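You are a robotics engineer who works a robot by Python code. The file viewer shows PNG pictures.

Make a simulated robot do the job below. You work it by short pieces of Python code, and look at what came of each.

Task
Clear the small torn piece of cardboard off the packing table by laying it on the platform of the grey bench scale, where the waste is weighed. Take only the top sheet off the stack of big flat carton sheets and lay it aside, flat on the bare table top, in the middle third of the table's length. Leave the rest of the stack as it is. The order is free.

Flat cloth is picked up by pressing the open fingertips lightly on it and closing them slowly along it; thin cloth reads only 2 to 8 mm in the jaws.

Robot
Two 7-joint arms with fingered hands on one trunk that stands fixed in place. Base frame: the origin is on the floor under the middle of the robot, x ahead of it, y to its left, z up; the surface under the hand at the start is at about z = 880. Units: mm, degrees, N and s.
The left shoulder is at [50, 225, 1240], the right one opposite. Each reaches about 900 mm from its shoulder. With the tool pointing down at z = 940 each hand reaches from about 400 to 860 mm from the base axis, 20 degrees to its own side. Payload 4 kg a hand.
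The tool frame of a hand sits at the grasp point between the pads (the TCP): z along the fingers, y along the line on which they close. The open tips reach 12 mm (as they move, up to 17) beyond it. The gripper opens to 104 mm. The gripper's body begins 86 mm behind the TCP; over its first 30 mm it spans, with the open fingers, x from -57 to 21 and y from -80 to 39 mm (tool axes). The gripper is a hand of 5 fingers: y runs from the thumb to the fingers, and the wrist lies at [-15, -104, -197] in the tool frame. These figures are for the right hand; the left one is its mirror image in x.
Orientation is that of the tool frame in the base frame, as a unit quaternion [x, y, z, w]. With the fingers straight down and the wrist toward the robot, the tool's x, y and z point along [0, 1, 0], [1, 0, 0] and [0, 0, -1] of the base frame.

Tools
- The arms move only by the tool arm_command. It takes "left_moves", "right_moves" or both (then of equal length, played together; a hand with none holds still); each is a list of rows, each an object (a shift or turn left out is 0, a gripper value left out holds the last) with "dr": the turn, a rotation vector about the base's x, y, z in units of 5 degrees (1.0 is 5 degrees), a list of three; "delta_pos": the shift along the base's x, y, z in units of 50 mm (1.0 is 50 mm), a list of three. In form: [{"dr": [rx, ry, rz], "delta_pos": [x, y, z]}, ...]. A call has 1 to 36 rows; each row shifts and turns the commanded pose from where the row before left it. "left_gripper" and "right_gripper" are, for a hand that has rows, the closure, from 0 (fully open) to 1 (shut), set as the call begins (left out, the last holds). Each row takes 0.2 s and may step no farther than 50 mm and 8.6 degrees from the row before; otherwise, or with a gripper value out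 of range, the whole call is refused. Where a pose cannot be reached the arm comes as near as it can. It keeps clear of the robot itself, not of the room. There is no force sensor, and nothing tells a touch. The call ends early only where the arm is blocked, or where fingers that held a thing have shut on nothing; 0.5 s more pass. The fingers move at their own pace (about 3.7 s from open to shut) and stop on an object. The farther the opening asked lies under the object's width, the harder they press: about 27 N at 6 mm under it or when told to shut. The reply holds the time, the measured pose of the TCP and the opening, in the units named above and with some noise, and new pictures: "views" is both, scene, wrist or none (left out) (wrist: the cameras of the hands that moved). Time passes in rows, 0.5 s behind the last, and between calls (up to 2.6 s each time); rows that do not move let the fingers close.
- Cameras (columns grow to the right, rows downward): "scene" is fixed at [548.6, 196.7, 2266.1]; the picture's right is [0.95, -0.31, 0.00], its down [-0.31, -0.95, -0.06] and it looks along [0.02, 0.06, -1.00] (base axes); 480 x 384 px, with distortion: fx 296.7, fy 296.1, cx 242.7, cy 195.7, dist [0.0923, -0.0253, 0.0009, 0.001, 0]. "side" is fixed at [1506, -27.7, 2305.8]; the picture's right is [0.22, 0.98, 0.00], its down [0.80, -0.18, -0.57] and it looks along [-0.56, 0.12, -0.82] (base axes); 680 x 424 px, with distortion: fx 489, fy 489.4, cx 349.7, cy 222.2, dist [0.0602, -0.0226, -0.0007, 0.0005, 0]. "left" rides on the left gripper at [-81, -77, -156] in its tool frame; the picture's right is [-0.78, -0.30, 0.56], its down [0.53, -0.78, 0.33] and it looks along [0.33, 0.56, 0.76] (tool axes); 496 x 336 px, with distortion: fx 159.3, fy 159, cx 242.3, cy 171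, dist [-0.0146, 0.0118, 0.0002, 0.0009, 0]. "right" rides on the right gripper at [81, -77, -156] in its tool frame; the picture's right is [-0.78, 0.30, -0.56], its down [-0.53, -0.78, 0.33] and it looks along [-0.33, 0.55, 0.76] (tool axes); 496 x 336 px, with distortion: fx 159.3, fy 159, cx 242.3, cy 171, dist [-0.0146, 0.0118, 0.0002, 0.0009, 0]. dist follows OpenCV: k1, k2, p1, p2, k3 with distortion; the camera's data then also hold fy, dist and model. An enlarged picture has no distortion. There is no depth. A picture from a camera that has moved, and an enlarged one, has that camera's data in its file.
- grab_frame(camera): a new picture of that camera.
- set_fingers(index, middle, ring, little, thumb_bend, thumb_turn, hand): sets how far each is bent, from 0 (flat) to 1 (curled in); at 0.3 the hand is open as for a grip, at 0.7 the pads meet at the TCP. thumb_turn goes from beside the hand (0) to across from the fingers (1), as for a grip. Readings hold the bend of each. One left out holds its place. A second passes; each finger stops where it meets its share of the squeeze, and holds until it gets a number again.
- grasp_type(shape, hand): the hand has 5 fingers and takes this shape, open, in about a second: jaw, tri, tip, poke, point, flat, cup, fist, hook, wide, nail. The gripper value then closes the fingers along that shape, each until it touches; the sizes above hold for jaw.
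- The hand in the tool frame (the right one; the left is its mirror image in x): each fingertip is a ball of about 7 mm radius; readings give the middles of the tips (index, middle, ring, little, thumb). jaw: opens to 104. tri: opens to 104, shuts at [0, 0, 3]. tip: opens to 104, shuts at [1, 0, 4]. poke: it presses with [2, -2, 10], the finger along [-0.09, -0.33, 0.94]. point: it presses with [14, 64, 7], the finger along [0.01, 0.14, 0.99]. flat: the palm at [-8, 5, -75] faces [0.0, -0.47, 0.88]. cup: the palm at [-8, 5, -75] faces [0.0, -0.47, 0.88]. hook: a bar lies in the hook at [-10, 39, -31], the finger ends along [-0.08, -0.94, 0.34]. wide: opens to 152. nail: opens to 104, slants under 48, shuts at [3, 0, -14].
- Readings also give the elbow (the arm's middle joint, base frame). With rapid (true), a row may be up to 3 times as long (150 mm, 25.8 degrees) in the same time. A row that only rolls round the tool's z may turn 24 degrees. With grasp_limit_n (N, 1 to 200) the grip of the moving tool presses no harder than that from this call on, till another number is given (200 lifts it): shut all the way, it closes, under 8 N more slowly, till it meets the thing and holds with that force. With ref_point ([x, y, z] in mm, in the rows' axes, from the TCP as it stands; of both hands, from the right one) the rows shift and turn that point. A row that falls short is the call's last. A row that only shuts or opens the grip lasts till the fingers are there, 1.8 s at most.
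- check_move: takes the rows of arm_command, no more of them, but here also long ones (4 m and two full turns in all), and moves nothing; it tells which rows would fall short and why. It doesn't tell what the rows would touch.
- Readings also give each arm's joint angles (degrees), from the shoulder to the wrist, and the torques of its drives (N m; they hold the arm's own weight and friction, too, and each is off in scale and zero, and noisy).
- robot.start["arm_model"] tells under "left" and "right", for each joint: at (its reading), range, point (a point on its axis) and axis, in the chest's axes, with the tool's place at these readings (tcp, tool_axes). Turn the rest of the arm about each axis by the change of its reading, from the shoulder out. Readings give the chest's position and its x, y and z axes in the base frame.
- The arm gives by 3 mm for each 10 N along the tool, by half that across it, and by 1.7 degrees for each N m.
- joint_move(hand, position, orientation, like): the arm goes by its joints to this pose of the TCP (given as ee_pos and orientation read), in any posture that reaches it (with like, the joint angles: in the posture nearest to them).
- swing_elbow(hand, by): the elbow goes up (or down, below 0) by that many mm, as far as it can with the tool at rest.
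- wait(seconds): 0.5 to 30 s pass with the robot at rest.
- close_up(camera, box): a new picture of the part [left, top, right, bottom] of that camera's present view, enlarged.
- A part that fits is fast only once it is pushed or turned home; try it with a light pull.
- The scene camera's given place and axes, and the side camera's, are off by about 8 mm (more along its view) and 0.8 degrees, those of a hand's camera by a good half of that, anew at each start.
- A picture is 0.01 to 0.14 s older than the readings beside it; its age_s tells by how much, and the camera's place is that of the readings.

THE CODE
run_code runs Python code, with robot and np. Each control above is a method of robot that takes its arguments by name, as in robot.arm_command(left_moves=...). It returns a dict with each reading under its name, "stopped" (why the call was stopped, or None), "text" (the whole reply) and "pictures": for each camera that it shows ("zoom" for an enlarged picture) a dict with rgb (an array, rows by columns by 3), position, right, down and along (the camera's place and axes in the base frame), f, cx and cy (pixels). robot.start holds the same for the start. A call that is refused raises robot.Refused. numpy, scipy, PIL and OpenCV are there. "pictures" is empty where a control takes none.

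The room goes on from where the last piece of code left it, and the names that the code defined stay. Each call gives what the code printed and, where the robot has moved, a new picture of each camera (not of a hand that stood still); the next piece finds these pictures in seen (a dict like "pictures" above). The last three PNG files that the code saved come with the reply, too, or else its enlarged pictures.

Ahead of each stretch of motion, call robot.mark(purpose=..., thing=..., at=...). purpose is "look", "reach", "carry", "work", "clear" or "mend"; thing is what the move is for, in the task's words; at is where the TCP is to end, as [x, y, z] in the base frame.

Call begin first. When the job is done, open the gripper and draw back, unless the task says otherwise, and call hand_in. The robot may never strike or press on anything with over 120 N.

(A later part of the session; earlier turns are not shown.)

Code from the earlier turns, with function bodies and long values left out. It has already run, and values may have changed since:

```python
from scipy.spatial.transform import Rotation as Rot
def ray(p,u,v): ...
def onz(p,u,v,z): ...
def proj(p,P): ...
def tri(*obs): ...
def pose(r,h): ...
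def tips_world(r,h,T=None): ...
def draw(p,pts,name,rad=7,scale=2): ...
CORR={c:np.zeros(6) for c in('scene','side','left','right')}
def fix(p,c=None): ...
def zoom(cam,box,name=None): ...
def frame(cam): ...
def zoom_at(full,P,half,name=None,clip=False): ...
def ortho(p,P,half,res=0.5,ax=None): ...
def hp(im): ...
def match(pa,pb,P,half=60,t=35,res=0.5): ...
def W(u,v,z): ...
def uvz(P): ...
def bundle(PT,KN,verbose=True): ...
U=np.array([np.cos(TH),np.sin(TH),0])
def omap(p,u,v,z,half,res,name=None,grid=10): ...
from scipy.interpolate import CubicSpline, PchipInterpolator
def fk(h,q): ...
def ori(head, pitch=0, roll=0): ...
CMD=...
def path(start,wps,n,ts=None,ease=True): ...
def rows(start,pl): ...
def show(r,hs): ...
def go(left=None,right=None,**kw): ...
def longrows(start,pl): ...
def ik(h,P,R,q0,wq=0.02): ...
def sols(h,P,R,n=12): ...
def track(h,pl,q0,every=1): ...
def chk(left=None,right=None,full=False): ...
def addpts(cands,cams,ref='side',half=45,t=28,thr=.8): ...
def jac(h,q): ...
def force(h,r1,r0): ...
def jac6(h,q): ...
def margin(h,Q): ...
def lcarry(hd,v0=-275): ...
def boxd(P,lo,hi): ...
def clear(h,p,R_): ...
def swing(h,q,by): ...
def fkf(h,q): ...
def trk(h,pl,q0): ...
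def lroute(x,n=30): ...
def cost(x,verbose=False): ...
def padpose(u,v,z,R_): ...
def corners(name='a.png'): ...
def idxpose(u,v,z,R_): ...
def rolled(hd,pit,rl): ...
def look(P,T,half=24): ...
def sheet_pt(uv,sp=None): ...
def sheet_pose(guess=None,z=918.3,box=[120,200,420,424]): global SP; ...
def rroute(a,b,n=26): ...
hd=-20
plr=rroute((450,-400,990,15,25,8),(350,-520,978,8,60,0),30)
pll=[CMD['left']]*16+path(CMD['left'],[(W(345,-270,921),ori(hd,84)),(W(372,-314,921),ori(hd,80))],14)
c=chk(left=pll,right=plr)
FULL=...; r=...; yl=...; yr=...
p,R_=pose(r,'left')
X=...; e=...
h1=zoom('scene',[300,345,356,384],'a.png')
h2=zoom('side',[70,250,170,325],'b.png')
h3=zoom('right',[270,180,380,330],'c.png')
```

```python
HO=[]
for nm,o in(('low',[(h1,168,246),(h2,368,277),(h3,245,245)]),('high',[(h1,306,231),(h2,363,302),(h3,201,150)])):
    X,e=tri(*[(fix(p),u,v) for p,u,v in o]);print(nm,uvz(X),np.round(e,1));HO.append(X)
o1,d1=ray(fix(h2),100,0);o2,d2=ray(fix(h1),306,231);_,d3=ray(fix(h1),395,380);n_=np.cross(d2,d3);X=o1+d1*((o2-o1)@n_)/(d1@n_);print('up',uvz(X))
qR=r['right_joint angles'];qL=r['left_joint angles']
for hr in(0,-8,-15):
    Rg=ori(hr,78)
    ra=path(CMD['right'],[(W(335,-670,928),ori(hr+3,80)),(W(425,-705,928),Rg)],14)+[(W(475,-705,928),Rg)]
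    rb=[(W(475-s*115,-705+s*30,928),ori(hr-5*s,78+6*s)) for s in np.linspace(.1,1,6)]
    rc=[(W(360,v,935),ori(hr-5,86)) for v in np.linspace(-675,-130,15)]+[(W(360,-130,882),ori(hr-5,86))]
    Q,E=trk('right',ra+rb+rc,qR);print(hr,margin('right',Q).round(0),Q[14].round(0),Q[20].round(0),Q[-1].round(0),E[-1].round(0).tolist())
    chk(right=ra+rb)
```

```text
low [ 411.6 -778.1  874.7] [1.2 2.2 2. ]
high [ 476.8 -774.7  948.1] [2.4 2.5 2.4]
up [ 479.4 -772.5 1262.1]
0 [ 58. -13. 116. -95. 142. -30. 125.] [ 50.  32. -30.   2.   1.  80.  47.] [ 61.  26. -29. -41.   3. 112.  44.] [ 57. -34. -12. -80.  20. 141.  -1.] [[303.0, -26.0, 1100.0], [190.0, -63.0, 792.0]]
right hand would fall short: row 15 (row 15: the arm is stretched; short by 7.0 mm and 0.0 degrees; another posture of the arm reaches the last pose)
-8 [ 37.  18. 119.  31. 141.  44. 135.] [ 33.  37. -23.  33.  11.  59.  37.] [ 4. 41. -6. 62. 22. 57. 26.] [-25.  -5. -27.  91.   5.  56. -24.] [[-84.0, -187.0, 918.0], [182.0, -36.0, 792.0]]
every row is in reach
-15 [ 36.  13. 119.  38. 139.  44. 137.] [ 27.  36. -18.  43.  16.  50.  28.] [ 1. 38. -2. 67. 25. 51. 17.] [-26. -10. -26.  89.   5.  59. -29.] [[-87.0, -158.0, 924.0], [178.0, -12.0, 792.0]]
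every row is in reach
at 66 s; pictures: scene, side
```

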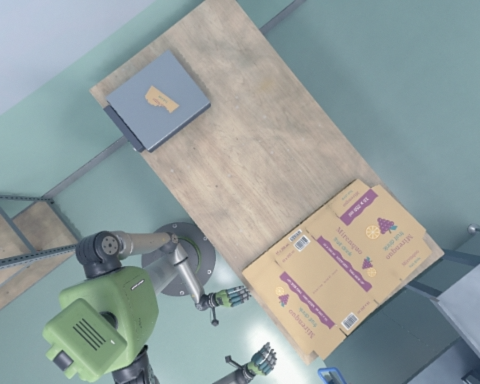

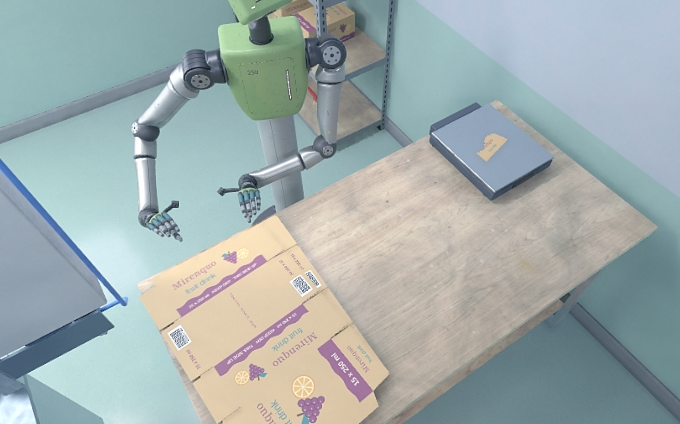

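```python
def segd(E):
    a,b=E[:,0,:2],E[:,1,:2];d=b-a;t=np.clip(-(a*d).sum(1)/(d*d).sum(1),0,1);return np.linalg.norm(a+d*t[:,None],axis=1)
hr=-8;Rg=ori(hr,76)
ra=path(CMD['right'],[(W(335,-675,930),ori(hr+3,79)),(W(425,-711,929),Rg)],14)+[(W(468,-713,929),Rg)]
rb=[(W(468-s*108,-713+s*25,926),ori(hr-3*s,76+8*s)) for s in np.linspace(.1,1,6)]
rc=[(W(358,v,945),ori(hr-3,84)) for v in np.linspace(-688,-142,15)]+[(W(358,-142,882),ori(hr-3,84))]
for by in(0,40,70,100):
    q1=swing('right',qR,by);Q,E=trk('right',ra+rb+rc,q1)
    print(by,q1.round(0),'margin',margin('right',Q).round(0),Q[14].round(0),'end',Q[-2].round(0),Q[-1].round(0),E[-1,0].round(0),'forearm',segd(E).min().round(0))
for hd,pit in((-20,80),(-20,84),(-12,82),(-28,82)):
  for ve in(190,230):
    lc=[(W(362,v,925),ori(hd,pit)) for v in np.linspace(-314,ve,15)]+[(W(362,ve,900),ori(hd,pit)),(W(362,ve,882),ori(hd,pit))]
    Q,E=trk('left',lc,qL);print(hd,pit,ve,margin('left',Q).round(0),Q[:,5].round(0),segd(E).min().round(0))
for v in(135,170,200): 
    print('column',[uvz(onz(fix(FULL['side']),u,v,0)).round(0) for u in()], proj(fix(FULL['side']),[[0,0,z] for z in(800,900,1000)]).round(0).tolist());break
print(proj(fix(FULL['side']),[[0,-60,800],[0,60,800]]).round(0))
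```

```text
0 [ -8.  48. -12.  73.  18.  72.  35.] margin [ 37.  20. 119.  34. 140.  44. 133.] [ 31.  39. -23.  36.  11.  56.  39.] end [-29.  -3. -28. 107.   5.  42. -24.] [-26.  -2. -27.  94.   6.  52. -22.] [ -88. -203.  918.] forearm 132.0
40 [ -2.  57. -31.  73.  34.  76.  25.] margin [ 45.  33. 105.  34. 117.  39. 126.] [ 34.  43. -39.  36.  27.  58.  33.] end [-21.  10. -41. 107.  32.  47. -46.] [-17.  10. -42.  94.  31.  57. -40.] [ -41. -275.  905.] forearm 164.0
70 [  8.  63. -51.  73.  46.  81.  19.] margin [ 58.  42.  88.  34.  99.  34. 110.] [ 38.  45. -54.  36.  42.  60.  29.] end [ -8.  21. -57. 107.  54.  59. -62.] [ -6.  19. -59.  94.  50.  67. -53.] [  25. -326.  905.] forearm 186.0
100 [ 26.  66. -79.  73.  58.  88.  14.] margin [ 77.  48.  65.  34.  85.  27. 100.] [ 46.  48. -78.  36.  62.  65.  25.] end [ 12.  28. -81. 107.  71.  77. -72.] [ 11.  25. -82.  94.  68.  82. -63.] [ 115. -356.  921.] forearm 191.0
-20 80 190 [72. 17. 51. 26. 56.  3. 39.] [ -87.  -88.  -89.  -90.  -90.  -91.  -93.  -94.  -96.  -98. -100. -102.
 -104. -107. -110. -111. -112.] 168.0
-20 80 230 [71. 17. 50. 26. 56.  0. 34.] [ -87.  -88.  -89.  -90.  -91.  -92.  -93.  -95.  -97.  -99. -101. -104.
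 -107. -110. -113. -114. -115.] 168.0
-20 84 190 [73. 16. 50. 29. 54.  0. 39.] [ -90.  -90.  -91.  -92.  -92.  -94.  -95.  -96.  -98. -100. -102. -105.
 -107. -110. -113. -114. -115.] 173.0
-20 84 230 [72. 16. 49. 29. 54. -3. 34.] [ -90.  -90.  -91.  -92.  -93.  -94.  -96.  -97.  -99. -102. -104. -107.
 -110. -113. -116. -117. -118.] 172.0
-12 82 190 [70. 11. 53. 28. 57. -1. 45.] [ -94.  -94.  -95.  -96.  -96.  -97.  -98. -100. -101. -103. -105. -107.
 -109. -112. -115. -115. -116.] 160.0
-12 82 230 [69. 11. 53. 28. 57. -4. 40.] [ -94.  -94.  -95.  -96.  -97.  -98.  -99. -101. -102. -104. -107. -109.
 -112. -115. -118. -118. -119.] 161.0
-28 82 190 [76. 22. 47. 28. 52.  5. 33.] [ -83.  -84.  -85.  -85.  -87.  -88.  -89.  -91.  -93.  -95.  -97.  -99.
 -102. -105. -108. -110. -110.] 184.0
-28 82 230 [75. 22. 46. 28. 52.  1. 28.] [ -83.  -84.  -85.  -86.  -87.  -88.  -90.  -92.  -94.  -96.  -99. -102.
 -105. -109. -112. -113. -114.] 184.0
column [] [[279.0, 141.0], [276.0, 124.0], [273.0, 105.0]]
[[265. 143.]
 [293. 139.]]
at 66 s; pictures: none, as the robot has not moved
```

```python
Rg=ori(-8,75)
plr=path(CMD['right'],[(W(330,-672,926),ori(-4,79)),(W(405,-710,924),Rg)],14)
pll=path(CMD['left'],[(W(362,-330,922),ori(-27,81))],8);pll=pll+[pll[-1]]*6
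Q,E=trk('left',pll,qL);print(Q[-1].round(0),segd(E).round(0))
c=chk(left=pll,right=plr+[])
if 'short' not in c['text']:
    robot.mark(purpose='mend',thing='top sheet of the stack',at=W(469,-713,924).round(0).tolist())
    r=go(left=pll,right=plr,right_gripper=0.76)
    T=tips_world(r,'right');print(uvz(T))
    FULL={c:frame(c) for c in CORR}
    sheet_pose()
    yr=zoom('right',[170,140,340,290],'a.png')
    yl=zoom_at(FULL['left'],W(420,-700,912),70,'b.png',clip=True)
    omap(zoom_at(FULL['side'],W(400,-700,918),130),400,-700,910,120,.3,'c.png');
```

```text
[ 25.  -5. -87.  73. -95. -83. 105.] [216. 217. 218. 219. 220. 221. 222. 222. 222. 222. 222. 222. 222. 222.]
every row is in reach
left t 69.2 uvz [ 361.8 -327.3  922.8] err [-0.2  2.7  0.8] rot [-0.1  0.3  0.2] open 25.0 bend [0.6, 0.6, 0.6, 0.6, 0.6, 1.0]
  tips [[-5.8, 19.3, 3.6], [10.7, 19.8, 4.1], [27.4, 21.1, -0.1], [43.4, 21.9, -11.8], [0.1, -21.2, 2.8]]
  q [24.7, -4.6, -87.2, 73.3, -95.1, -83.0, 105.3] tau [10.95, -8.28, 4.15, 5.05, -1.06, -0.16, 0.12]
right t 69.2 uvz [ 405.7 -710.5  923.2] err [ 0.7 -0.5 -0.8] rot [-0.1  0.2  0.2] open 25.0 bend [0.61, 0.6, 0.6, 0.6, 0.61, 1.0]
  tips [[6.7, 18.7, 4.2], [-11.6, 20.2, 3.7], [-26.7, 21.3, 0.7], [-43.4, 22.2, -12.3], [0.0, -19.8, 3.1]]
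  q [17.5, 45.2, -17.0, 50.0, 14.4, 53.2, 37.8] tau [8.23, 16.41, 4.3, 3.29, 0.47, 0.64, -0.09]
[[ 415.5 -705.   940.1]
 [ 412.9 -723.2  941.7]
 [ 408.3 -737.8  943.6]
 [ 393.8 -752.6  947.9]
 [ 403.6 -710.2  903.3]]
sheet [21.59, -24.23, 5.02] n 6 res 0.0 NL [ 415.8 -283.7] NR [ 457.4 -731.8]
at 69 s; pictures: scene, right, left, side, a.png, b.png, c.png
```

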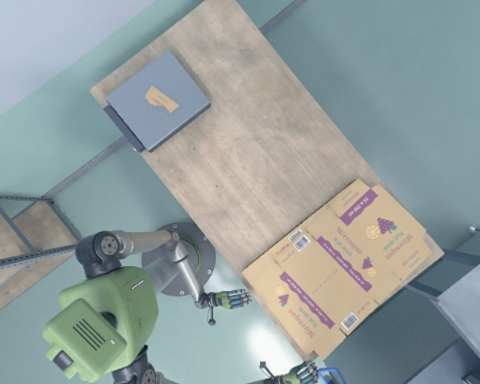

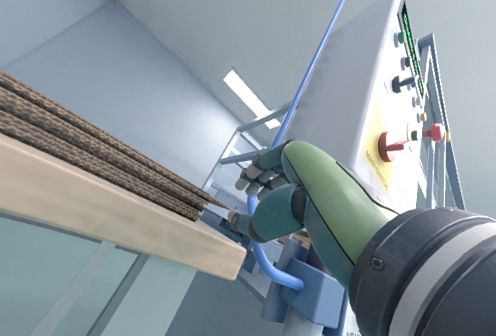

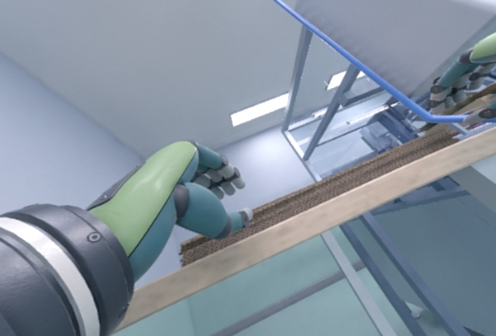

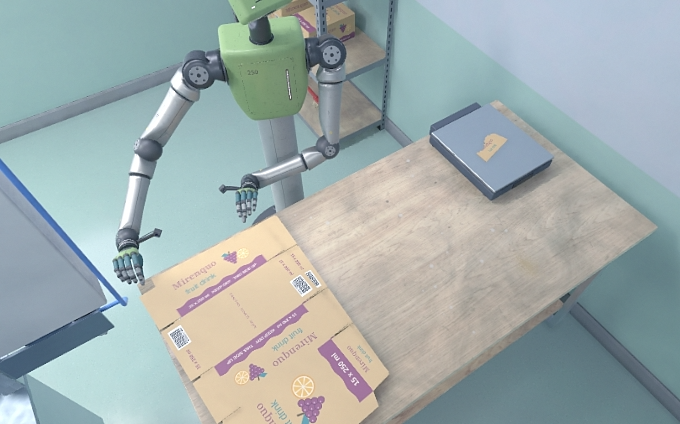

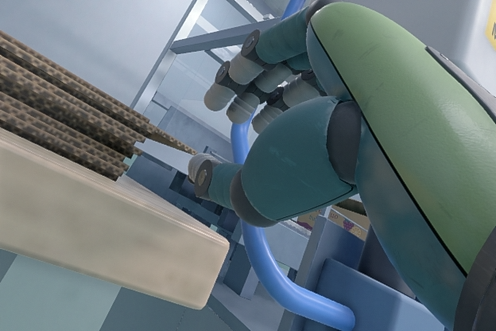

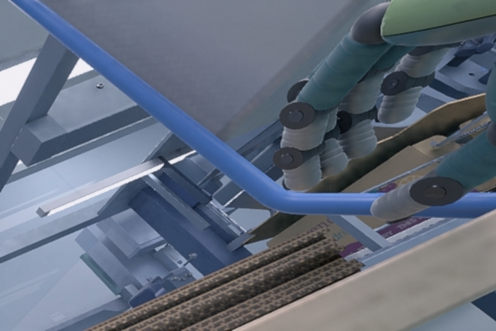

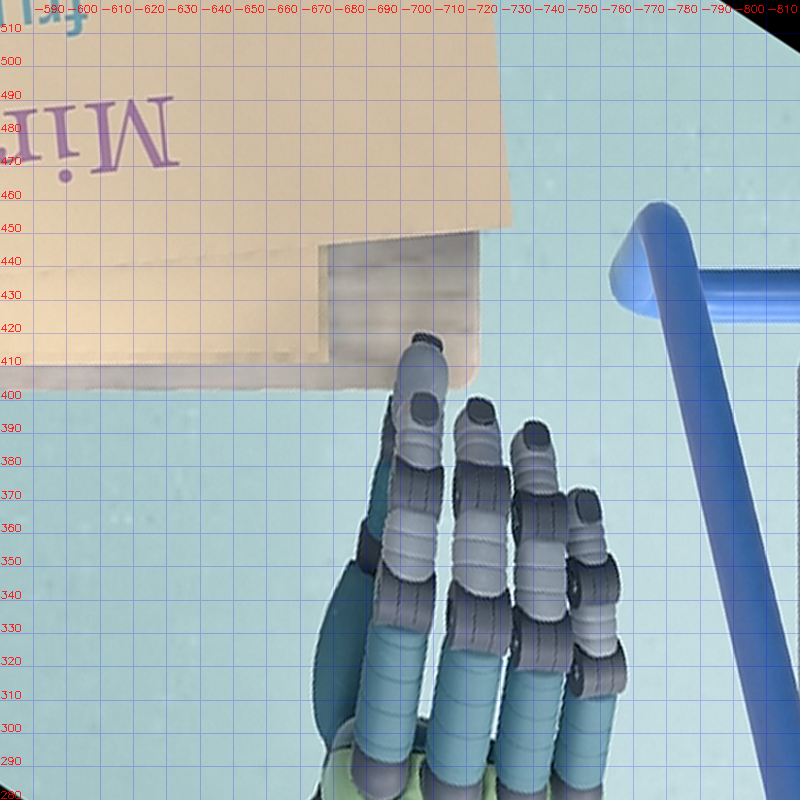

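```python
robot.mark(purpose='reach',thing='top sheet of the stack',at=W(472,-711,923).round(0).tolist())
plr=path(CMD['right'],[(W(472,-711,923),Rg)],8)
chk(right=plr)
r=go(right=plr)
T=tips_world(r,'right');print(uvz(T))
sheet_pose()
yr=zoom('right',[190,150,310,270],'a.png')
yl=zoom_at(FULL['left'],W(450,-700,912),70,'b.png',clip=True)
omap(zoom_at(FULL['side'],W(440,-700,918),100),440,-700,918.3,100,.25,'c.png');
```

```text
every row is in reach
right t 71.1 uvz [ 474.7 -711.7  922.4] err [ 2.7 -0.7 -0.6] rot [-0.1  0.3  0.2] open 25.0 bend [0.61, 0.6, 0.6, 0.6, 0.61, 1.0]
  tips [[6.7, 18.7, 4.2], [-11.6, 20.2, 3.7], [-26.7, 21.3, 0.7], [-43.4, 22.2, -12.3], [0.0, -19.8, 3.1]]
  q [32.2, 38.3, -23.1, 34.5, 9.0, 55.8, 39.0] tau [10.66, 13.25, 2.81, 3.39, 0.5, 0.66, -0.04]
[[ 484.5 -706.2  939.3]
 [ 481.9 -724.3  940.9]
 [ 477.3 -738.9  942.8]
 [ 462.8 -753.8  947.2]
 [ 472.5 -711.4  902.5]]
sheet [21.59, -24.23, 5.02] n 6 res 0.0 NL [ 415.8 -283.7] NR [ 457.4 -731.8]
at 71 s; pictures: scene, right, side, a.png, b.png, c.png
```

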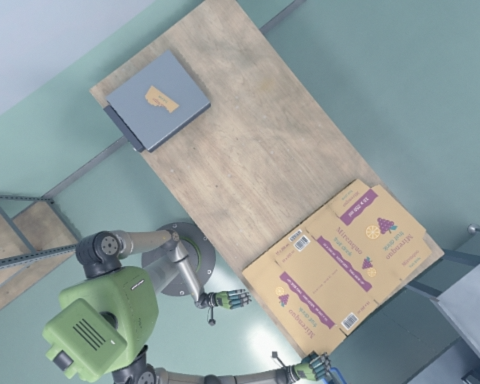

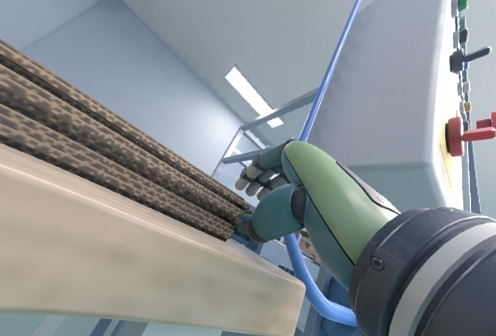

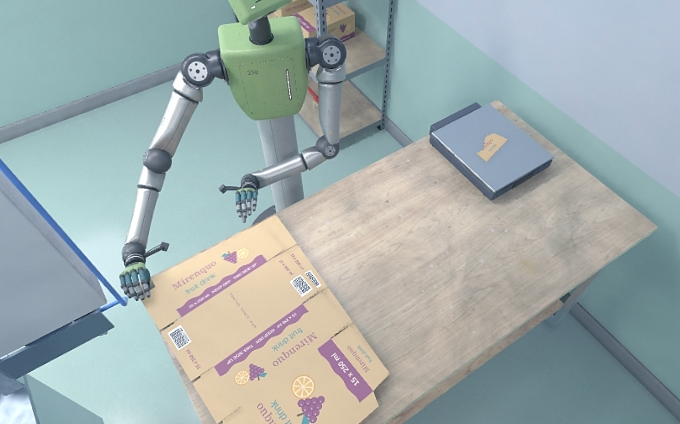

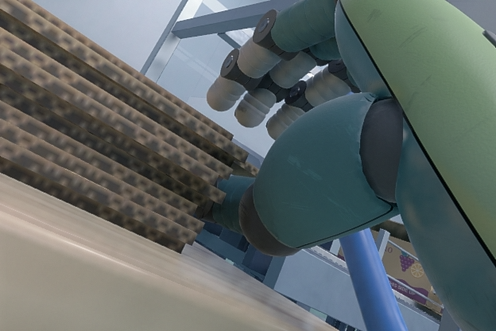

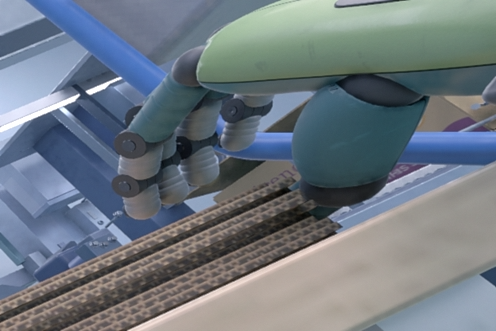

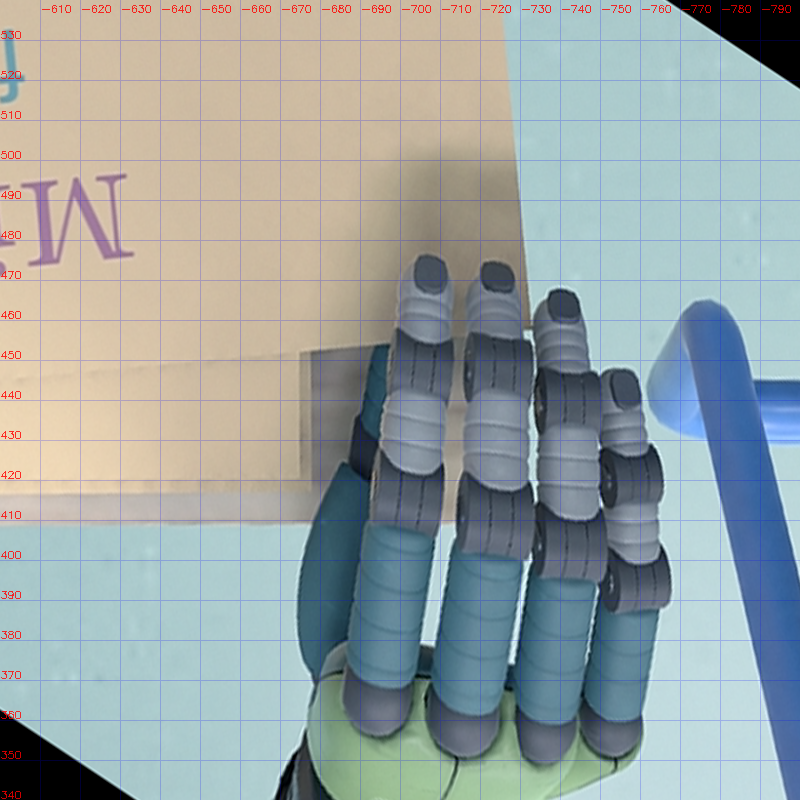

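```python
plr=path(CMD['right'],[(W(472,-711,927),ori(-8,82))],6)
r=go(right=plr,right_gripper=1.0,grasp_limit_n=16)
yr=zoom('right',[190,150,310,270],'a.png')
robot.mark(purpose='carry',thing='top sheet of the stack',at=W(360,-700,926).round(0).tolist())
plr=path(CMD['right'],[(W(415,-707,927),ori(-9,84))],8)
r=go(right=plr)
T=tips_world(r,'right');print(uvz(T))
sheet_pose([-25,-35,3],z=922)
omap(zoom('scene',[215,160,470,375]),760,-450,920,450,1,'b.png',50)
omap(zoom_at(FULL['side'],W(410,-700,927),100),410,-700,927,100,.25,'c.png');
```

```text
right t 72.8 uvz [ 473.4 -708.7  927.1] err [1.4 2.3 0.1] rot [-0.  -0.   0.1] open 6.1 bend [0.71, 0.71, 0.71, 0.72, 0.64, 1.0]
  tips [[5.5, 2.3, 2.1], [-11.3, 3.9, 1.1], [-28.1, 0.6, -0.1], [-42.9, 1.8, -12.4], [0.6, -10.9, 0.8]]
  q [38.9, 33.2, -22.8, 19.3, 8.7, 69.5, 37.9] tau [11.99, 10.29, 1.93, 2.79, 0.57, 0.68, -0.1]
right t 74.7 uvz [ 414.8 -707.3  925.9] err [-0.2 -0.3 -1.1] rot [0.  0.4 0.4] open 0.1 bend [0.71, 0.72, 0.72, 0.72, 0.66, 1.0]
  tips [[5.9, 1.1, 4.2], [-10.6, 1.9, 2.2], [-26.7, -0.9, -0.5], [-42.9, 1.8, -12.4], [0.1, -11.6, 1.8]]
  q [23.6, 39.1, -16.5, 38.5, 14.0, 65.0, 35.5] tau [10.05, 14.22, 3.11, 2.9, 0.56, 0.74, -0.03]
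[[ 419.9 -702.1  926.5]
 [ 415.5 -718.2  927.6]
 [ 410.2 -733.6  925.1]
 [ 396.3 -747.9  929.1]
 [ 415.3 -707.3  914.2]]
sheet [-22.97, -35.28, 2.43] n 6 res 1.3 NL [ 380.2 -277.8] NR [ 401.5 -727.3]
at 75 s; pictures: scene, right, side, a.png, b.png, c.png
```

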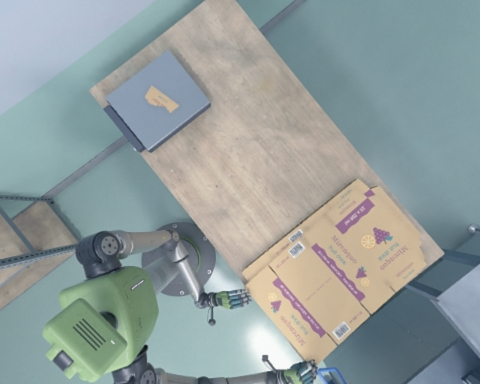

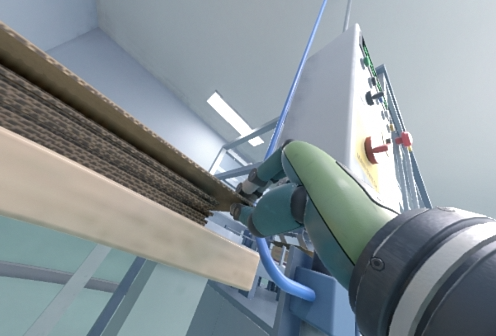

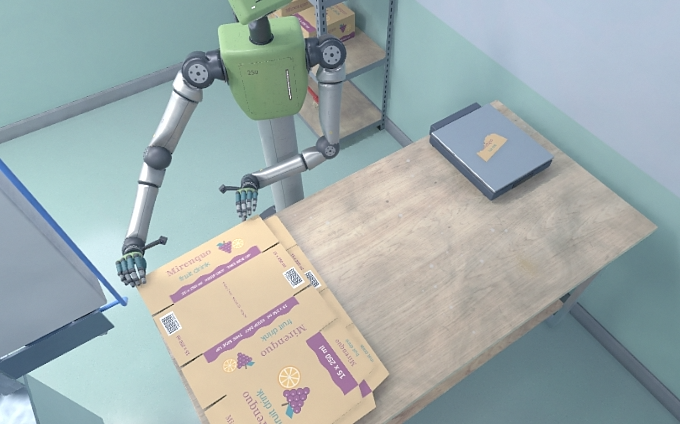

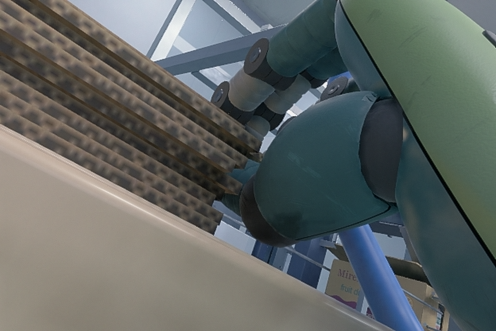

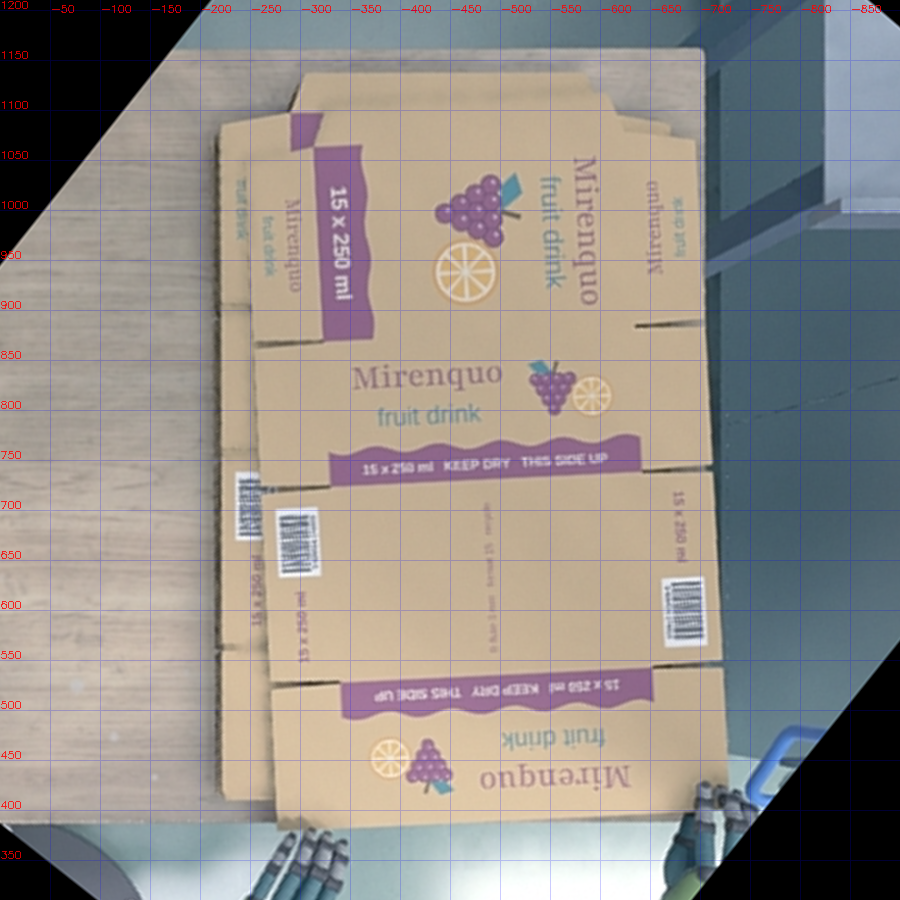

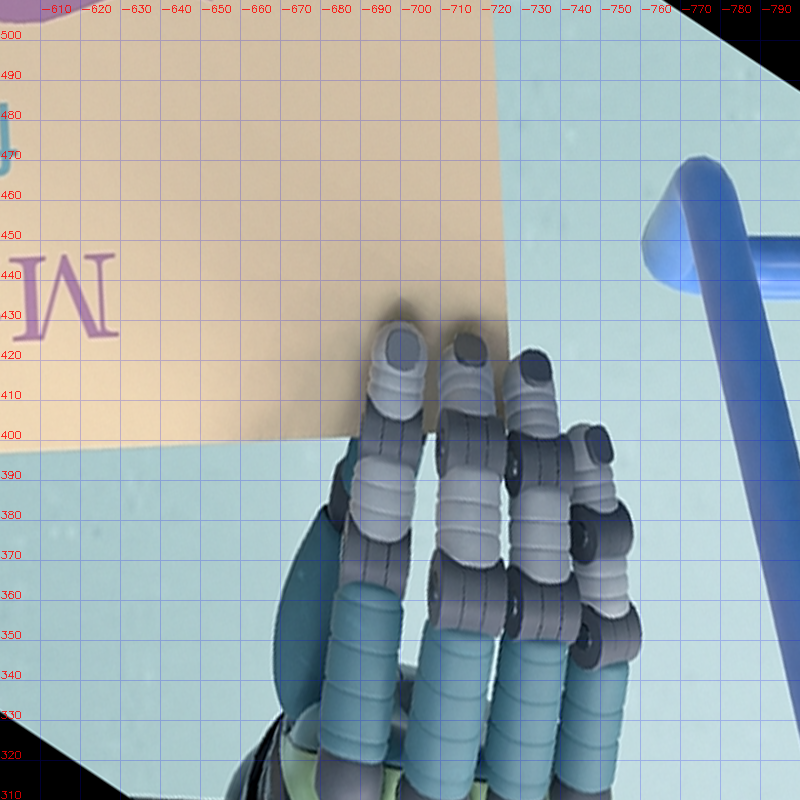

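```python
plr=path(CMD['right'],[(W(355,-705,929),ori(-10,86))],8)
r=go(right=plr)
T=tips_world(r,'right');print(uvz(T))
sheet_pose([-72,-46,0],z=921)
yl=zoom('left',[170,130,330,260],'a.png')
omap(zoom_at(FULL['scene'],W(370,-300,920),100),370,-300,921,100,.25,'b.png')
omap(zoom_at(FULL['side'],W(360,-700,927),100),360,-700,926,100,.25,'c.png');
qR=r['right_joint angles'];qL=r['left_joint angles']
```

```text
right t 76.6 uvz [ 357.  -705.1  927.9] err [ 2.  -0.1 -1.1] rot [0.  0.3 0.3] open 0.6 bend [0.71, 0.72, 0.72, 0.72, 0.65, 1.0]
  tips [[5.9, 1.1, 4.2], [-10.6, 1.9, 2.2], [-26.7, -0.9, -0.5], [-42.9, 1.8, -12.4], [0.1, -11.6, 1.8]]
  q [11.6, 42.6, -10.5, 48.6, 18.5, 65.9, 33.5] tau [7.76, 16.46, 3.9, 2.86, 0.51, 0.66, -0.14]
[[ 362.2 -700.   928.7]
 [ 357.5 -715.9  929.6]
 [ 352.  -731.3  927.1]
 [ 337.7 -745.3  930.6]
 [ 358.  -705.1  916.2]]
sheet [-74.54, -48.07, -0.01] n 6 res 1.9 NL [ 337.8 -275. ] NR [ 339.9 -725. ]
at 77 s; pictures: scene, right, side, a.png, b.png, c.png
```

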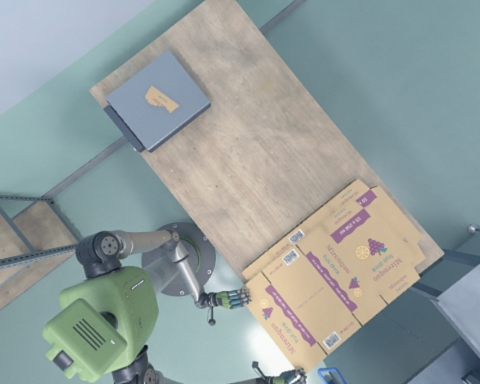

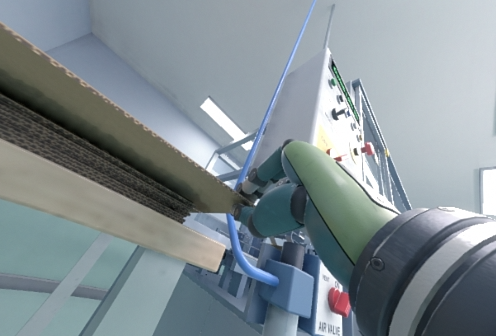

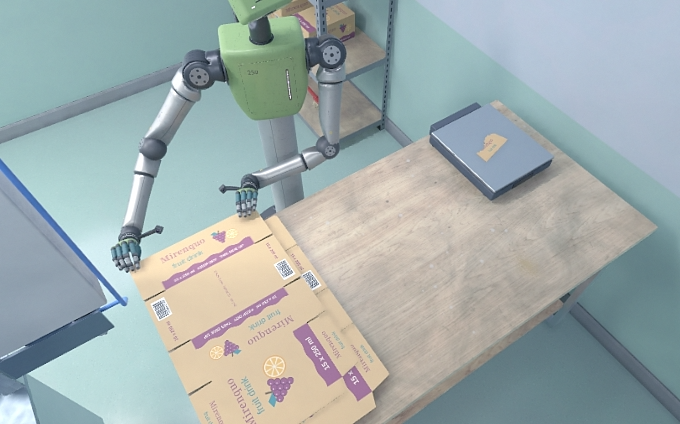

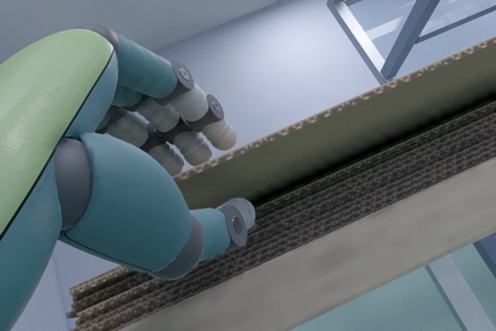

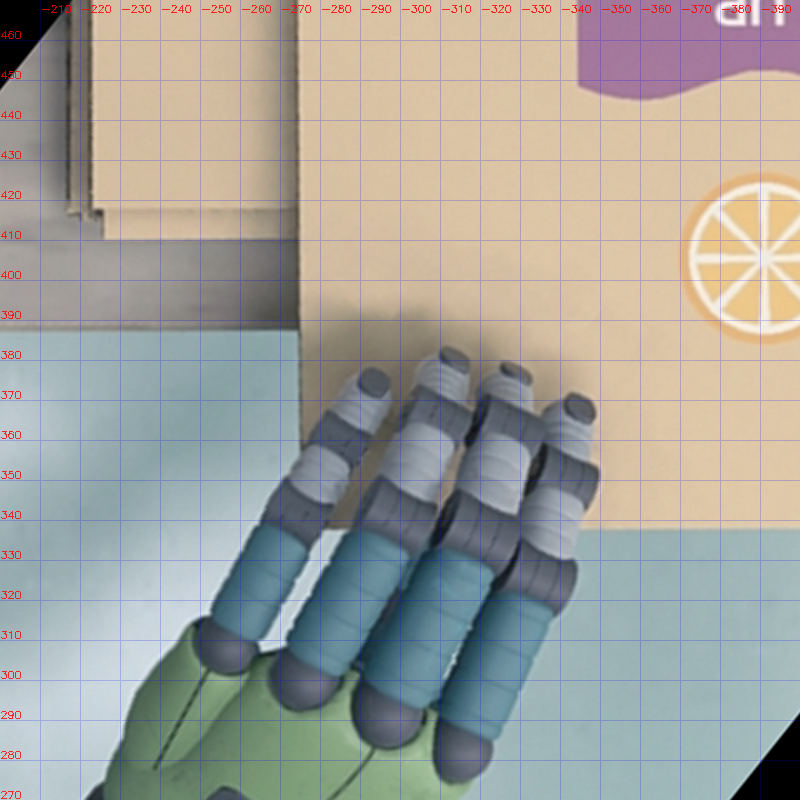

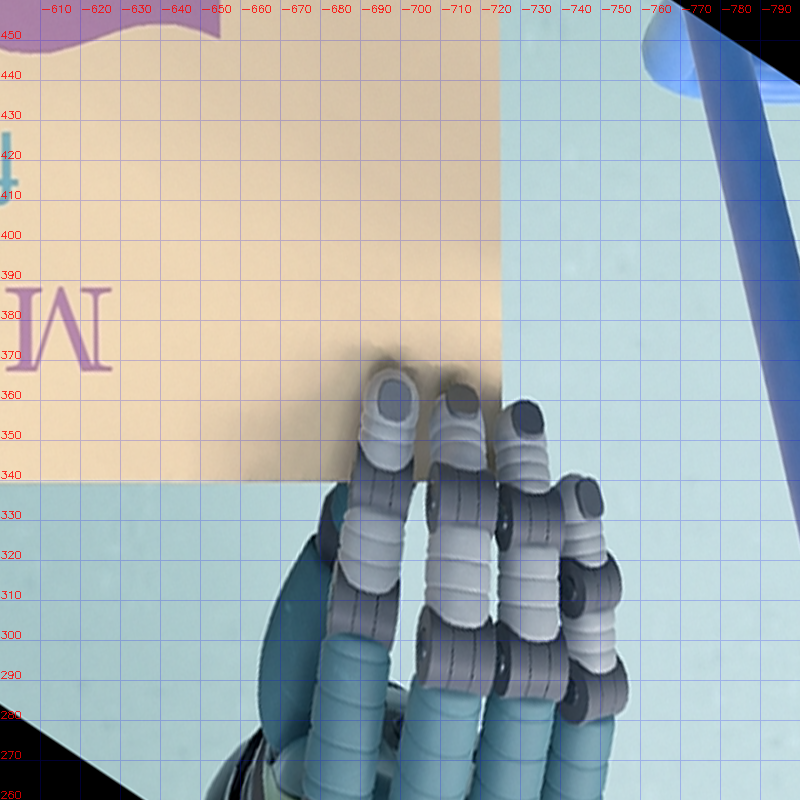

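```python
robot.mark(purpose='reach',thing='top sheet of the stack',at=W(361,-330,926).round(0).tolist())
pll=path(CMD['left'],[(W(361,-330,926),ori(-27,82))],5)
r=go(left=pll,left_gripper=1.0,grasp_limit_n=16)
print(uvz(tips_world(r,'left')))
yl=zoom('left',[170,130,330,260],'a.png')
qR=r['right_joint angles'];qL=r['left_joint angles']
fz=PchipInterpolator([0,60,200,380,510,545,560],[921,930,926,913,905,901,896])
fr=PchipInterpolator([0,60,200,370,525,545,560],[.4,.8,2.5,6,6,5.2,3.5])
def carry_pose(s,hl=-33,hr=8,pl_=79,zl=None,rho=None):
    zl=float(fz(s)) if zl is None else zl;rho=float(fr(s)) if rho is None else rho;k=s/560
    Rr=Rot.from_rotvec(-U*np.radians(rho-.4))
    L=(W(361,-330+s,zl+5),Rr*ori(-27+(hl+27)*k,82+(pl_-82)*k))
    Rt=(W(355,-330+s-375*np.cos(np.radians(rho)),zl+5.4+375*np.sin(np.radians(rho))),Rr*ori(-10+(hr+10)*k,86))
    return L,Rt
for hl,hr,pl_ in((-27,-10,82),(-33,8,79),(-36,4,77),(-30,12,76)):
    P=[carry_pose(s,hl,hr,pl_) for s in np.linspace(0,560,29)]+[carry_pose(560,hl,hr,pl_,882,0)]
    QL,EL=trk('left',[p[0] for p in P],qL);QR,ER=trk('right',[p[1] for p in P],qR)
    print(hl,hr,pl_,margin('left',QL).round(0),QL[-1].round(0),margin('right',QR).round(0),QR[-1].round(0),segd(ER).min().round(0),segd(EL).min().round(0))
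```

```text
left t 78.1 uvz [ 360.9 -328.9  927.2] err [-0.1  1.1  1.2] rot [0.1 0.  0.2] open 1.9 bend [0.71, 0.71, 0.71, 0.72, 0.67, 1.0]
  tips [[-5.8, 3.4, 3.9], [10.4, 4.0, 3.0], [28.0, 3.2, 1.2], [41.6, 2.4, -12.5], [0.0, -9.9, 1.8]]
  q [25.0, -4.7, -87.4, 73.0, -95.9, -83.3, 105.3] tau [10.81, -9.59, 3.91, 5.02, -1.2, -0.15, 0.17]
[[ 362.2 -336.   930. ]
 [ 368.7 -321.2  930.8]
 [ 375.  -304.6  930.2]
 [ 368.9 -286.3  931.4]
 [ 361.3 -329.1  917.1]]
-27 -10 82 [74. 18. 47. 32. 53. -0. 28.] [   8.   69. -100.  103. -110. -114.  143.] [ 39.  22. 120.  34. 142.  49. 139.] [-26.  -1. -27.  94.   5.  53. -20.] 143.0 181.0
-33 8 79 [76. 18. 45. 31. 52.  4. 23.] [  10.   73. -102.  103. -112. -109.  147.] [ 45.  35. 116.  33. 143.  49. 139.] [-19.  12. -31.  96.   5.  50.  -5.] 216.0 184.0
-36 4 77 [77. 18. 44. 30. 51.  7. 21.] [  11.   74. -103.  104. -113. -106.  150.] [ 43.  32. 117.  33. 142.  49. 139.] [-21.   9. -30.  96.   5.  50.  -9.] 200.0 186.0
-30 12 76 [74. 18. 46. 29. 54.  6. 25.] [   8.   73. -101.  107. -109. -108.  145.] [ 47.  38. 115.  34. 143.  49. 139.] [-18.  15. -32.  96.   5.  50.  -2.] 232.0 180.0
at 78 s; pictures: scene, left, side, a.png
```

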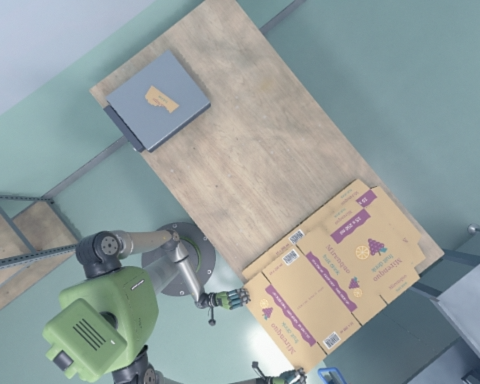

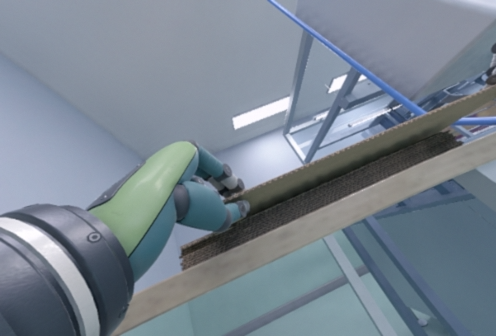

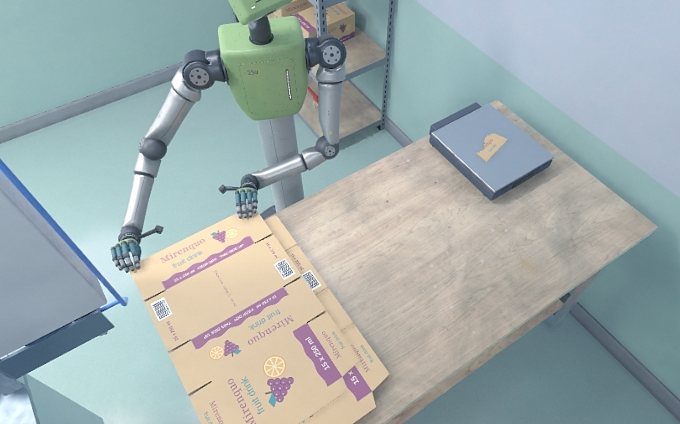

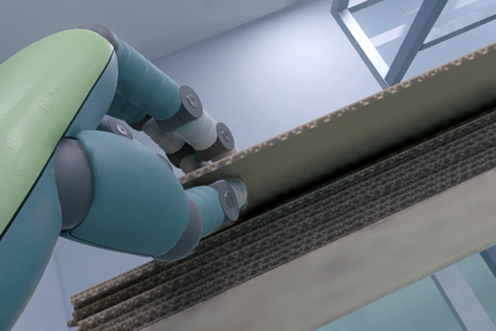

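```python
fz=PchipInterpolator([0,60,200,380,510,545,560],[921,929,925,912,903,899,893])
fr=PchipInterpolator([0,60,200,370,525,545,560],[.4,1,3,6.4,6.4,5.6,3.5])
def ss(a,b,n,k=4):
    w=np.minimum(1,np.minimum(np.arange(n)+1,n-np.arange(n))/k);return a+(b-a)*np.cumsum(w)/w.sum()
CP=lambda s,**k: carry_pose(s,-33,0,78,**k)
P=[CP(s) for s in ss(0,260,15)];P2=[CP(s) for s in ss(260,560,18)]+[CP(560,zl=881,rho=.5)]
c=chk(left=[p[0] for p in P+P2],right=[p[1] for p in P+P2])
if 'short' not in c['text']:
    robot.mark(purpose='carry',thing='top sheet of the stack',at=P2[-1][1][0].round(0).tolist())
    r=go(left=[p[0] for p in P],right=[p[1] for p in P])
    FULL={c:frame(c) for c in CORR}
    sheet_pose([-74,212,0],z=925,box=[150,170,500,424])
    omap(zoom('scene',[180,110,470,375]),760,-330,920,450,1,'a.png',50)
    omap(zoom_at(FULL['side'],W(360,-445,950),80),360,-445,952,80,.25,'c.png')
    zoom('left',[170,130,330,260],'b.png')
```

```text
every row is in reach
left t 81.5 uvz [362.7 -70.  926.7] err [ 1.7 -0.   0.2] rot [0.2 0.1 0.3] open 0.0 bend [0.7, 0.71, 0.71, 0.72, 0.68, 1.0]
  tips [[-8.1, 2.6, 3.9], [10.4, 4.0, 3.0], [26.7, 2.7, -0.4], [41.6, 2.4, -12.5], [-1.7, -10.2, 2.2]]
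  q [18.0, 36.5, -93.3, 110.3, -103.4, -90.5, 112.3] tau [6.68, 1.69, 4.12, 4.9, -1.07, -0.79, 0.16]
right t 81.5 uvz [ 356.  -444.5  955.5] err [ 1.  -0.6 -0.1] rot [ 0.1  0.1 -0.1] open 0.9 bend [0.71, 0.72, 0.72, 0.72, 0.65, 1.0]
  tips [[4.3, 0.0, 3.0], [-10.6, 1.9, 2.2], [-26.7, -0.8, 0.4], [-42.9, 1.8, -12.4], [0.1, -11.6, 1.8]]
  q [-16.5, 32.0, -5.9, 99.1, 19.5, 45.4, 6.6] tau [4.49, 9.07, 4.5, 3.88, 0.35, 0.71, -0.1]
sheet [-75.23, 209.63, -0.8] n 6 res 12.6 NL [340.2 -12.3] NR [ 336.1 -462.3]
at 82 s; pictures: scene, right, left, side, a.png, c.png, b.png
```

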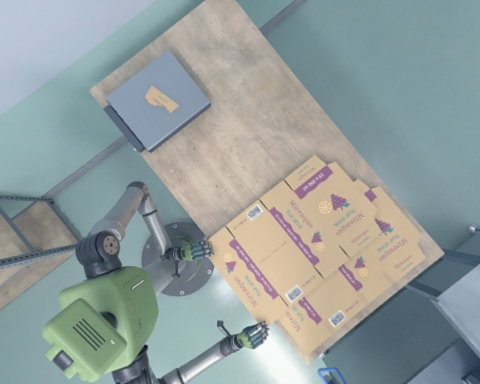

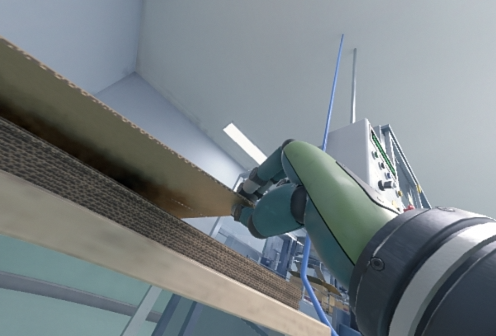

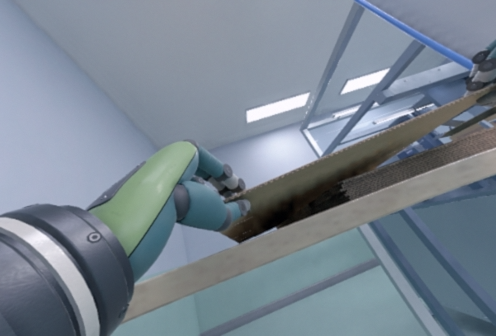

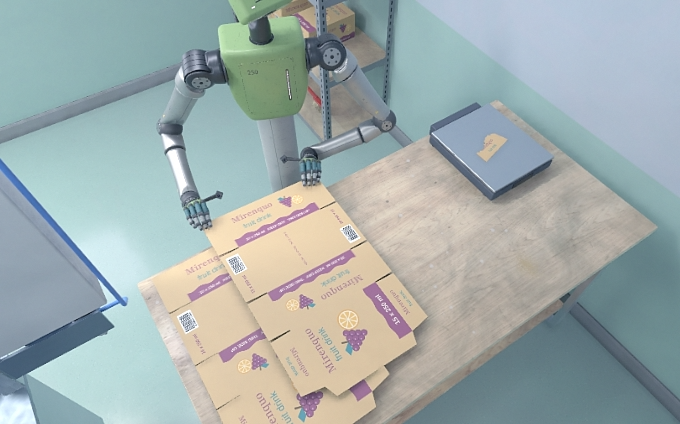

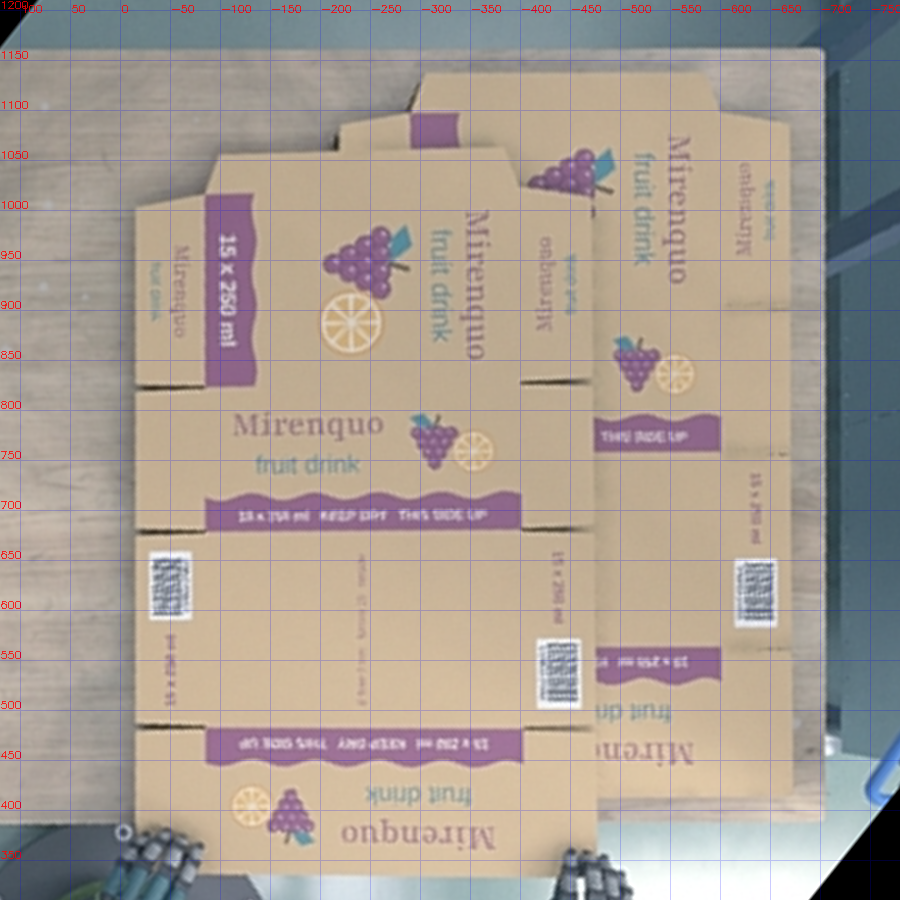

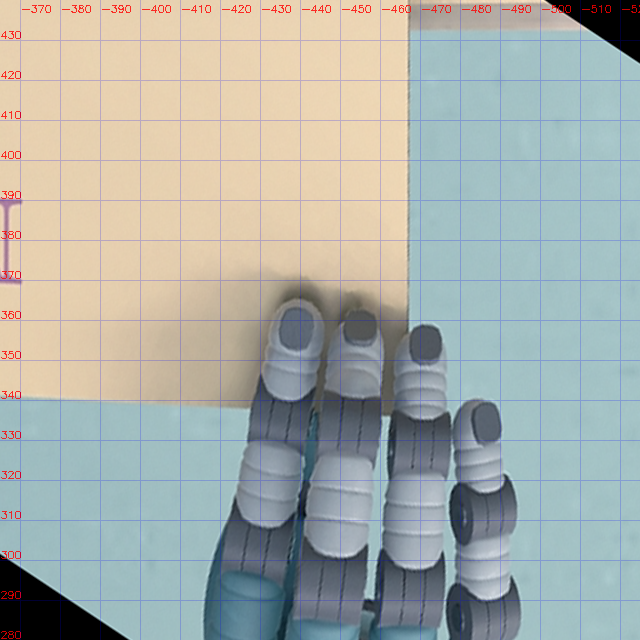

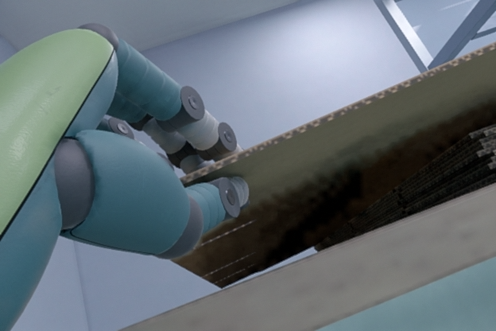

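```python
P2=[CP(s) for s in ss(260,560,20,6)]+[CP(560,zl=z,rho=q) for z,q in((888.5,2.3),(884.5,1.3),(882,.7),(880.5,.5))]
c=chk(left=[p[0] for p in P2],right=[p[1] for p in P2])
if 'short' not in c['text']:
    r=go(left=[p[0] for p in P2],right=[p[1] for p in P2])
    print(uvz(tips_world(r,'left')));print(uvz(tips_world(r,'right')))
    FULL={c:frame(c) for c in CORR}
    sheet_pose([-74,512,0],z=885.3,box=[250,130,620,400])
    omap(zoom('scene',[100,30,400,300]),740,70,885,450,1,'a.png',50)
    zoom('left',[170,130,330,260],'b.png');zoom('right',[170,130,330,260],'c.png')
    qR=r['right_joint angles'];qL=r['left_joint angles']
```

```text
every row is in reach
left t 86.7 uvz [359.9 229.4 885.6] err [-1.1 -0.6  0.1] rot [-0.3 -0.1  0.1] open 0.0 bend [0.7, 0.71, 0.71, 0.72, 0.68, 1.0]
  tips [[-7.1, 3.0, 4.2], [10.4, 4.0, 3.0], [26.8, 2.7, -0.7], [41.6, 2.4, -12.5], [-1.7, -10.2, 2.2]]
  q [8.9, 72.8, -101.2, 103.6, -111.4, -108.8, 147.9] tau [2.73, 10.69, 1.91, 2.26, -0.55, -0.38, 0.17]
right t 86.7 uvz [ 355.5 -144.   889.5] err [0.5 1.  0.3] rot [-0.2  0.2 -0. ] open 0.3 bend [0.71, 0.72, 0.72, 0.72, 0.66, 1.0]
  tips [[5.6, 1.2, 3.0], [-10.0, 1.4, 1.3], [-26.7, -0.1, 0.5], [-42.9, 1.8, -12.4], [0.0, -11.7, 3.4]]
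  q [-22.4, 6.9, -29.1, 96.5, 5.3, 49.9, -12.4] tau [1.59, -2.68, -1.9, 5.31, -0.45, 0.9, -0.03]
[[360.  220.8 887.7]
 [368.7 236.1 888.9]
 [374.3 252.  888.2]
 [372.6 270.7 890.3]
 [359.  227.8 875.2]]
[[ 358.6 -138.4  890.4]
 [ 356.9 -154.   890.8]
 [ 356.  -170.7  889.5]
 [ 343.3 -186.9  892.4]
 [ 358.  -144.   877.6]]
sheet [-76.73, 510.63, 0.05] n 6 res 0.4 NL [335.4 283.3] NR [ 338.  -166.7]
at 87 s; pictures: scene, right, left, side, a.png, b.png, c.png
```

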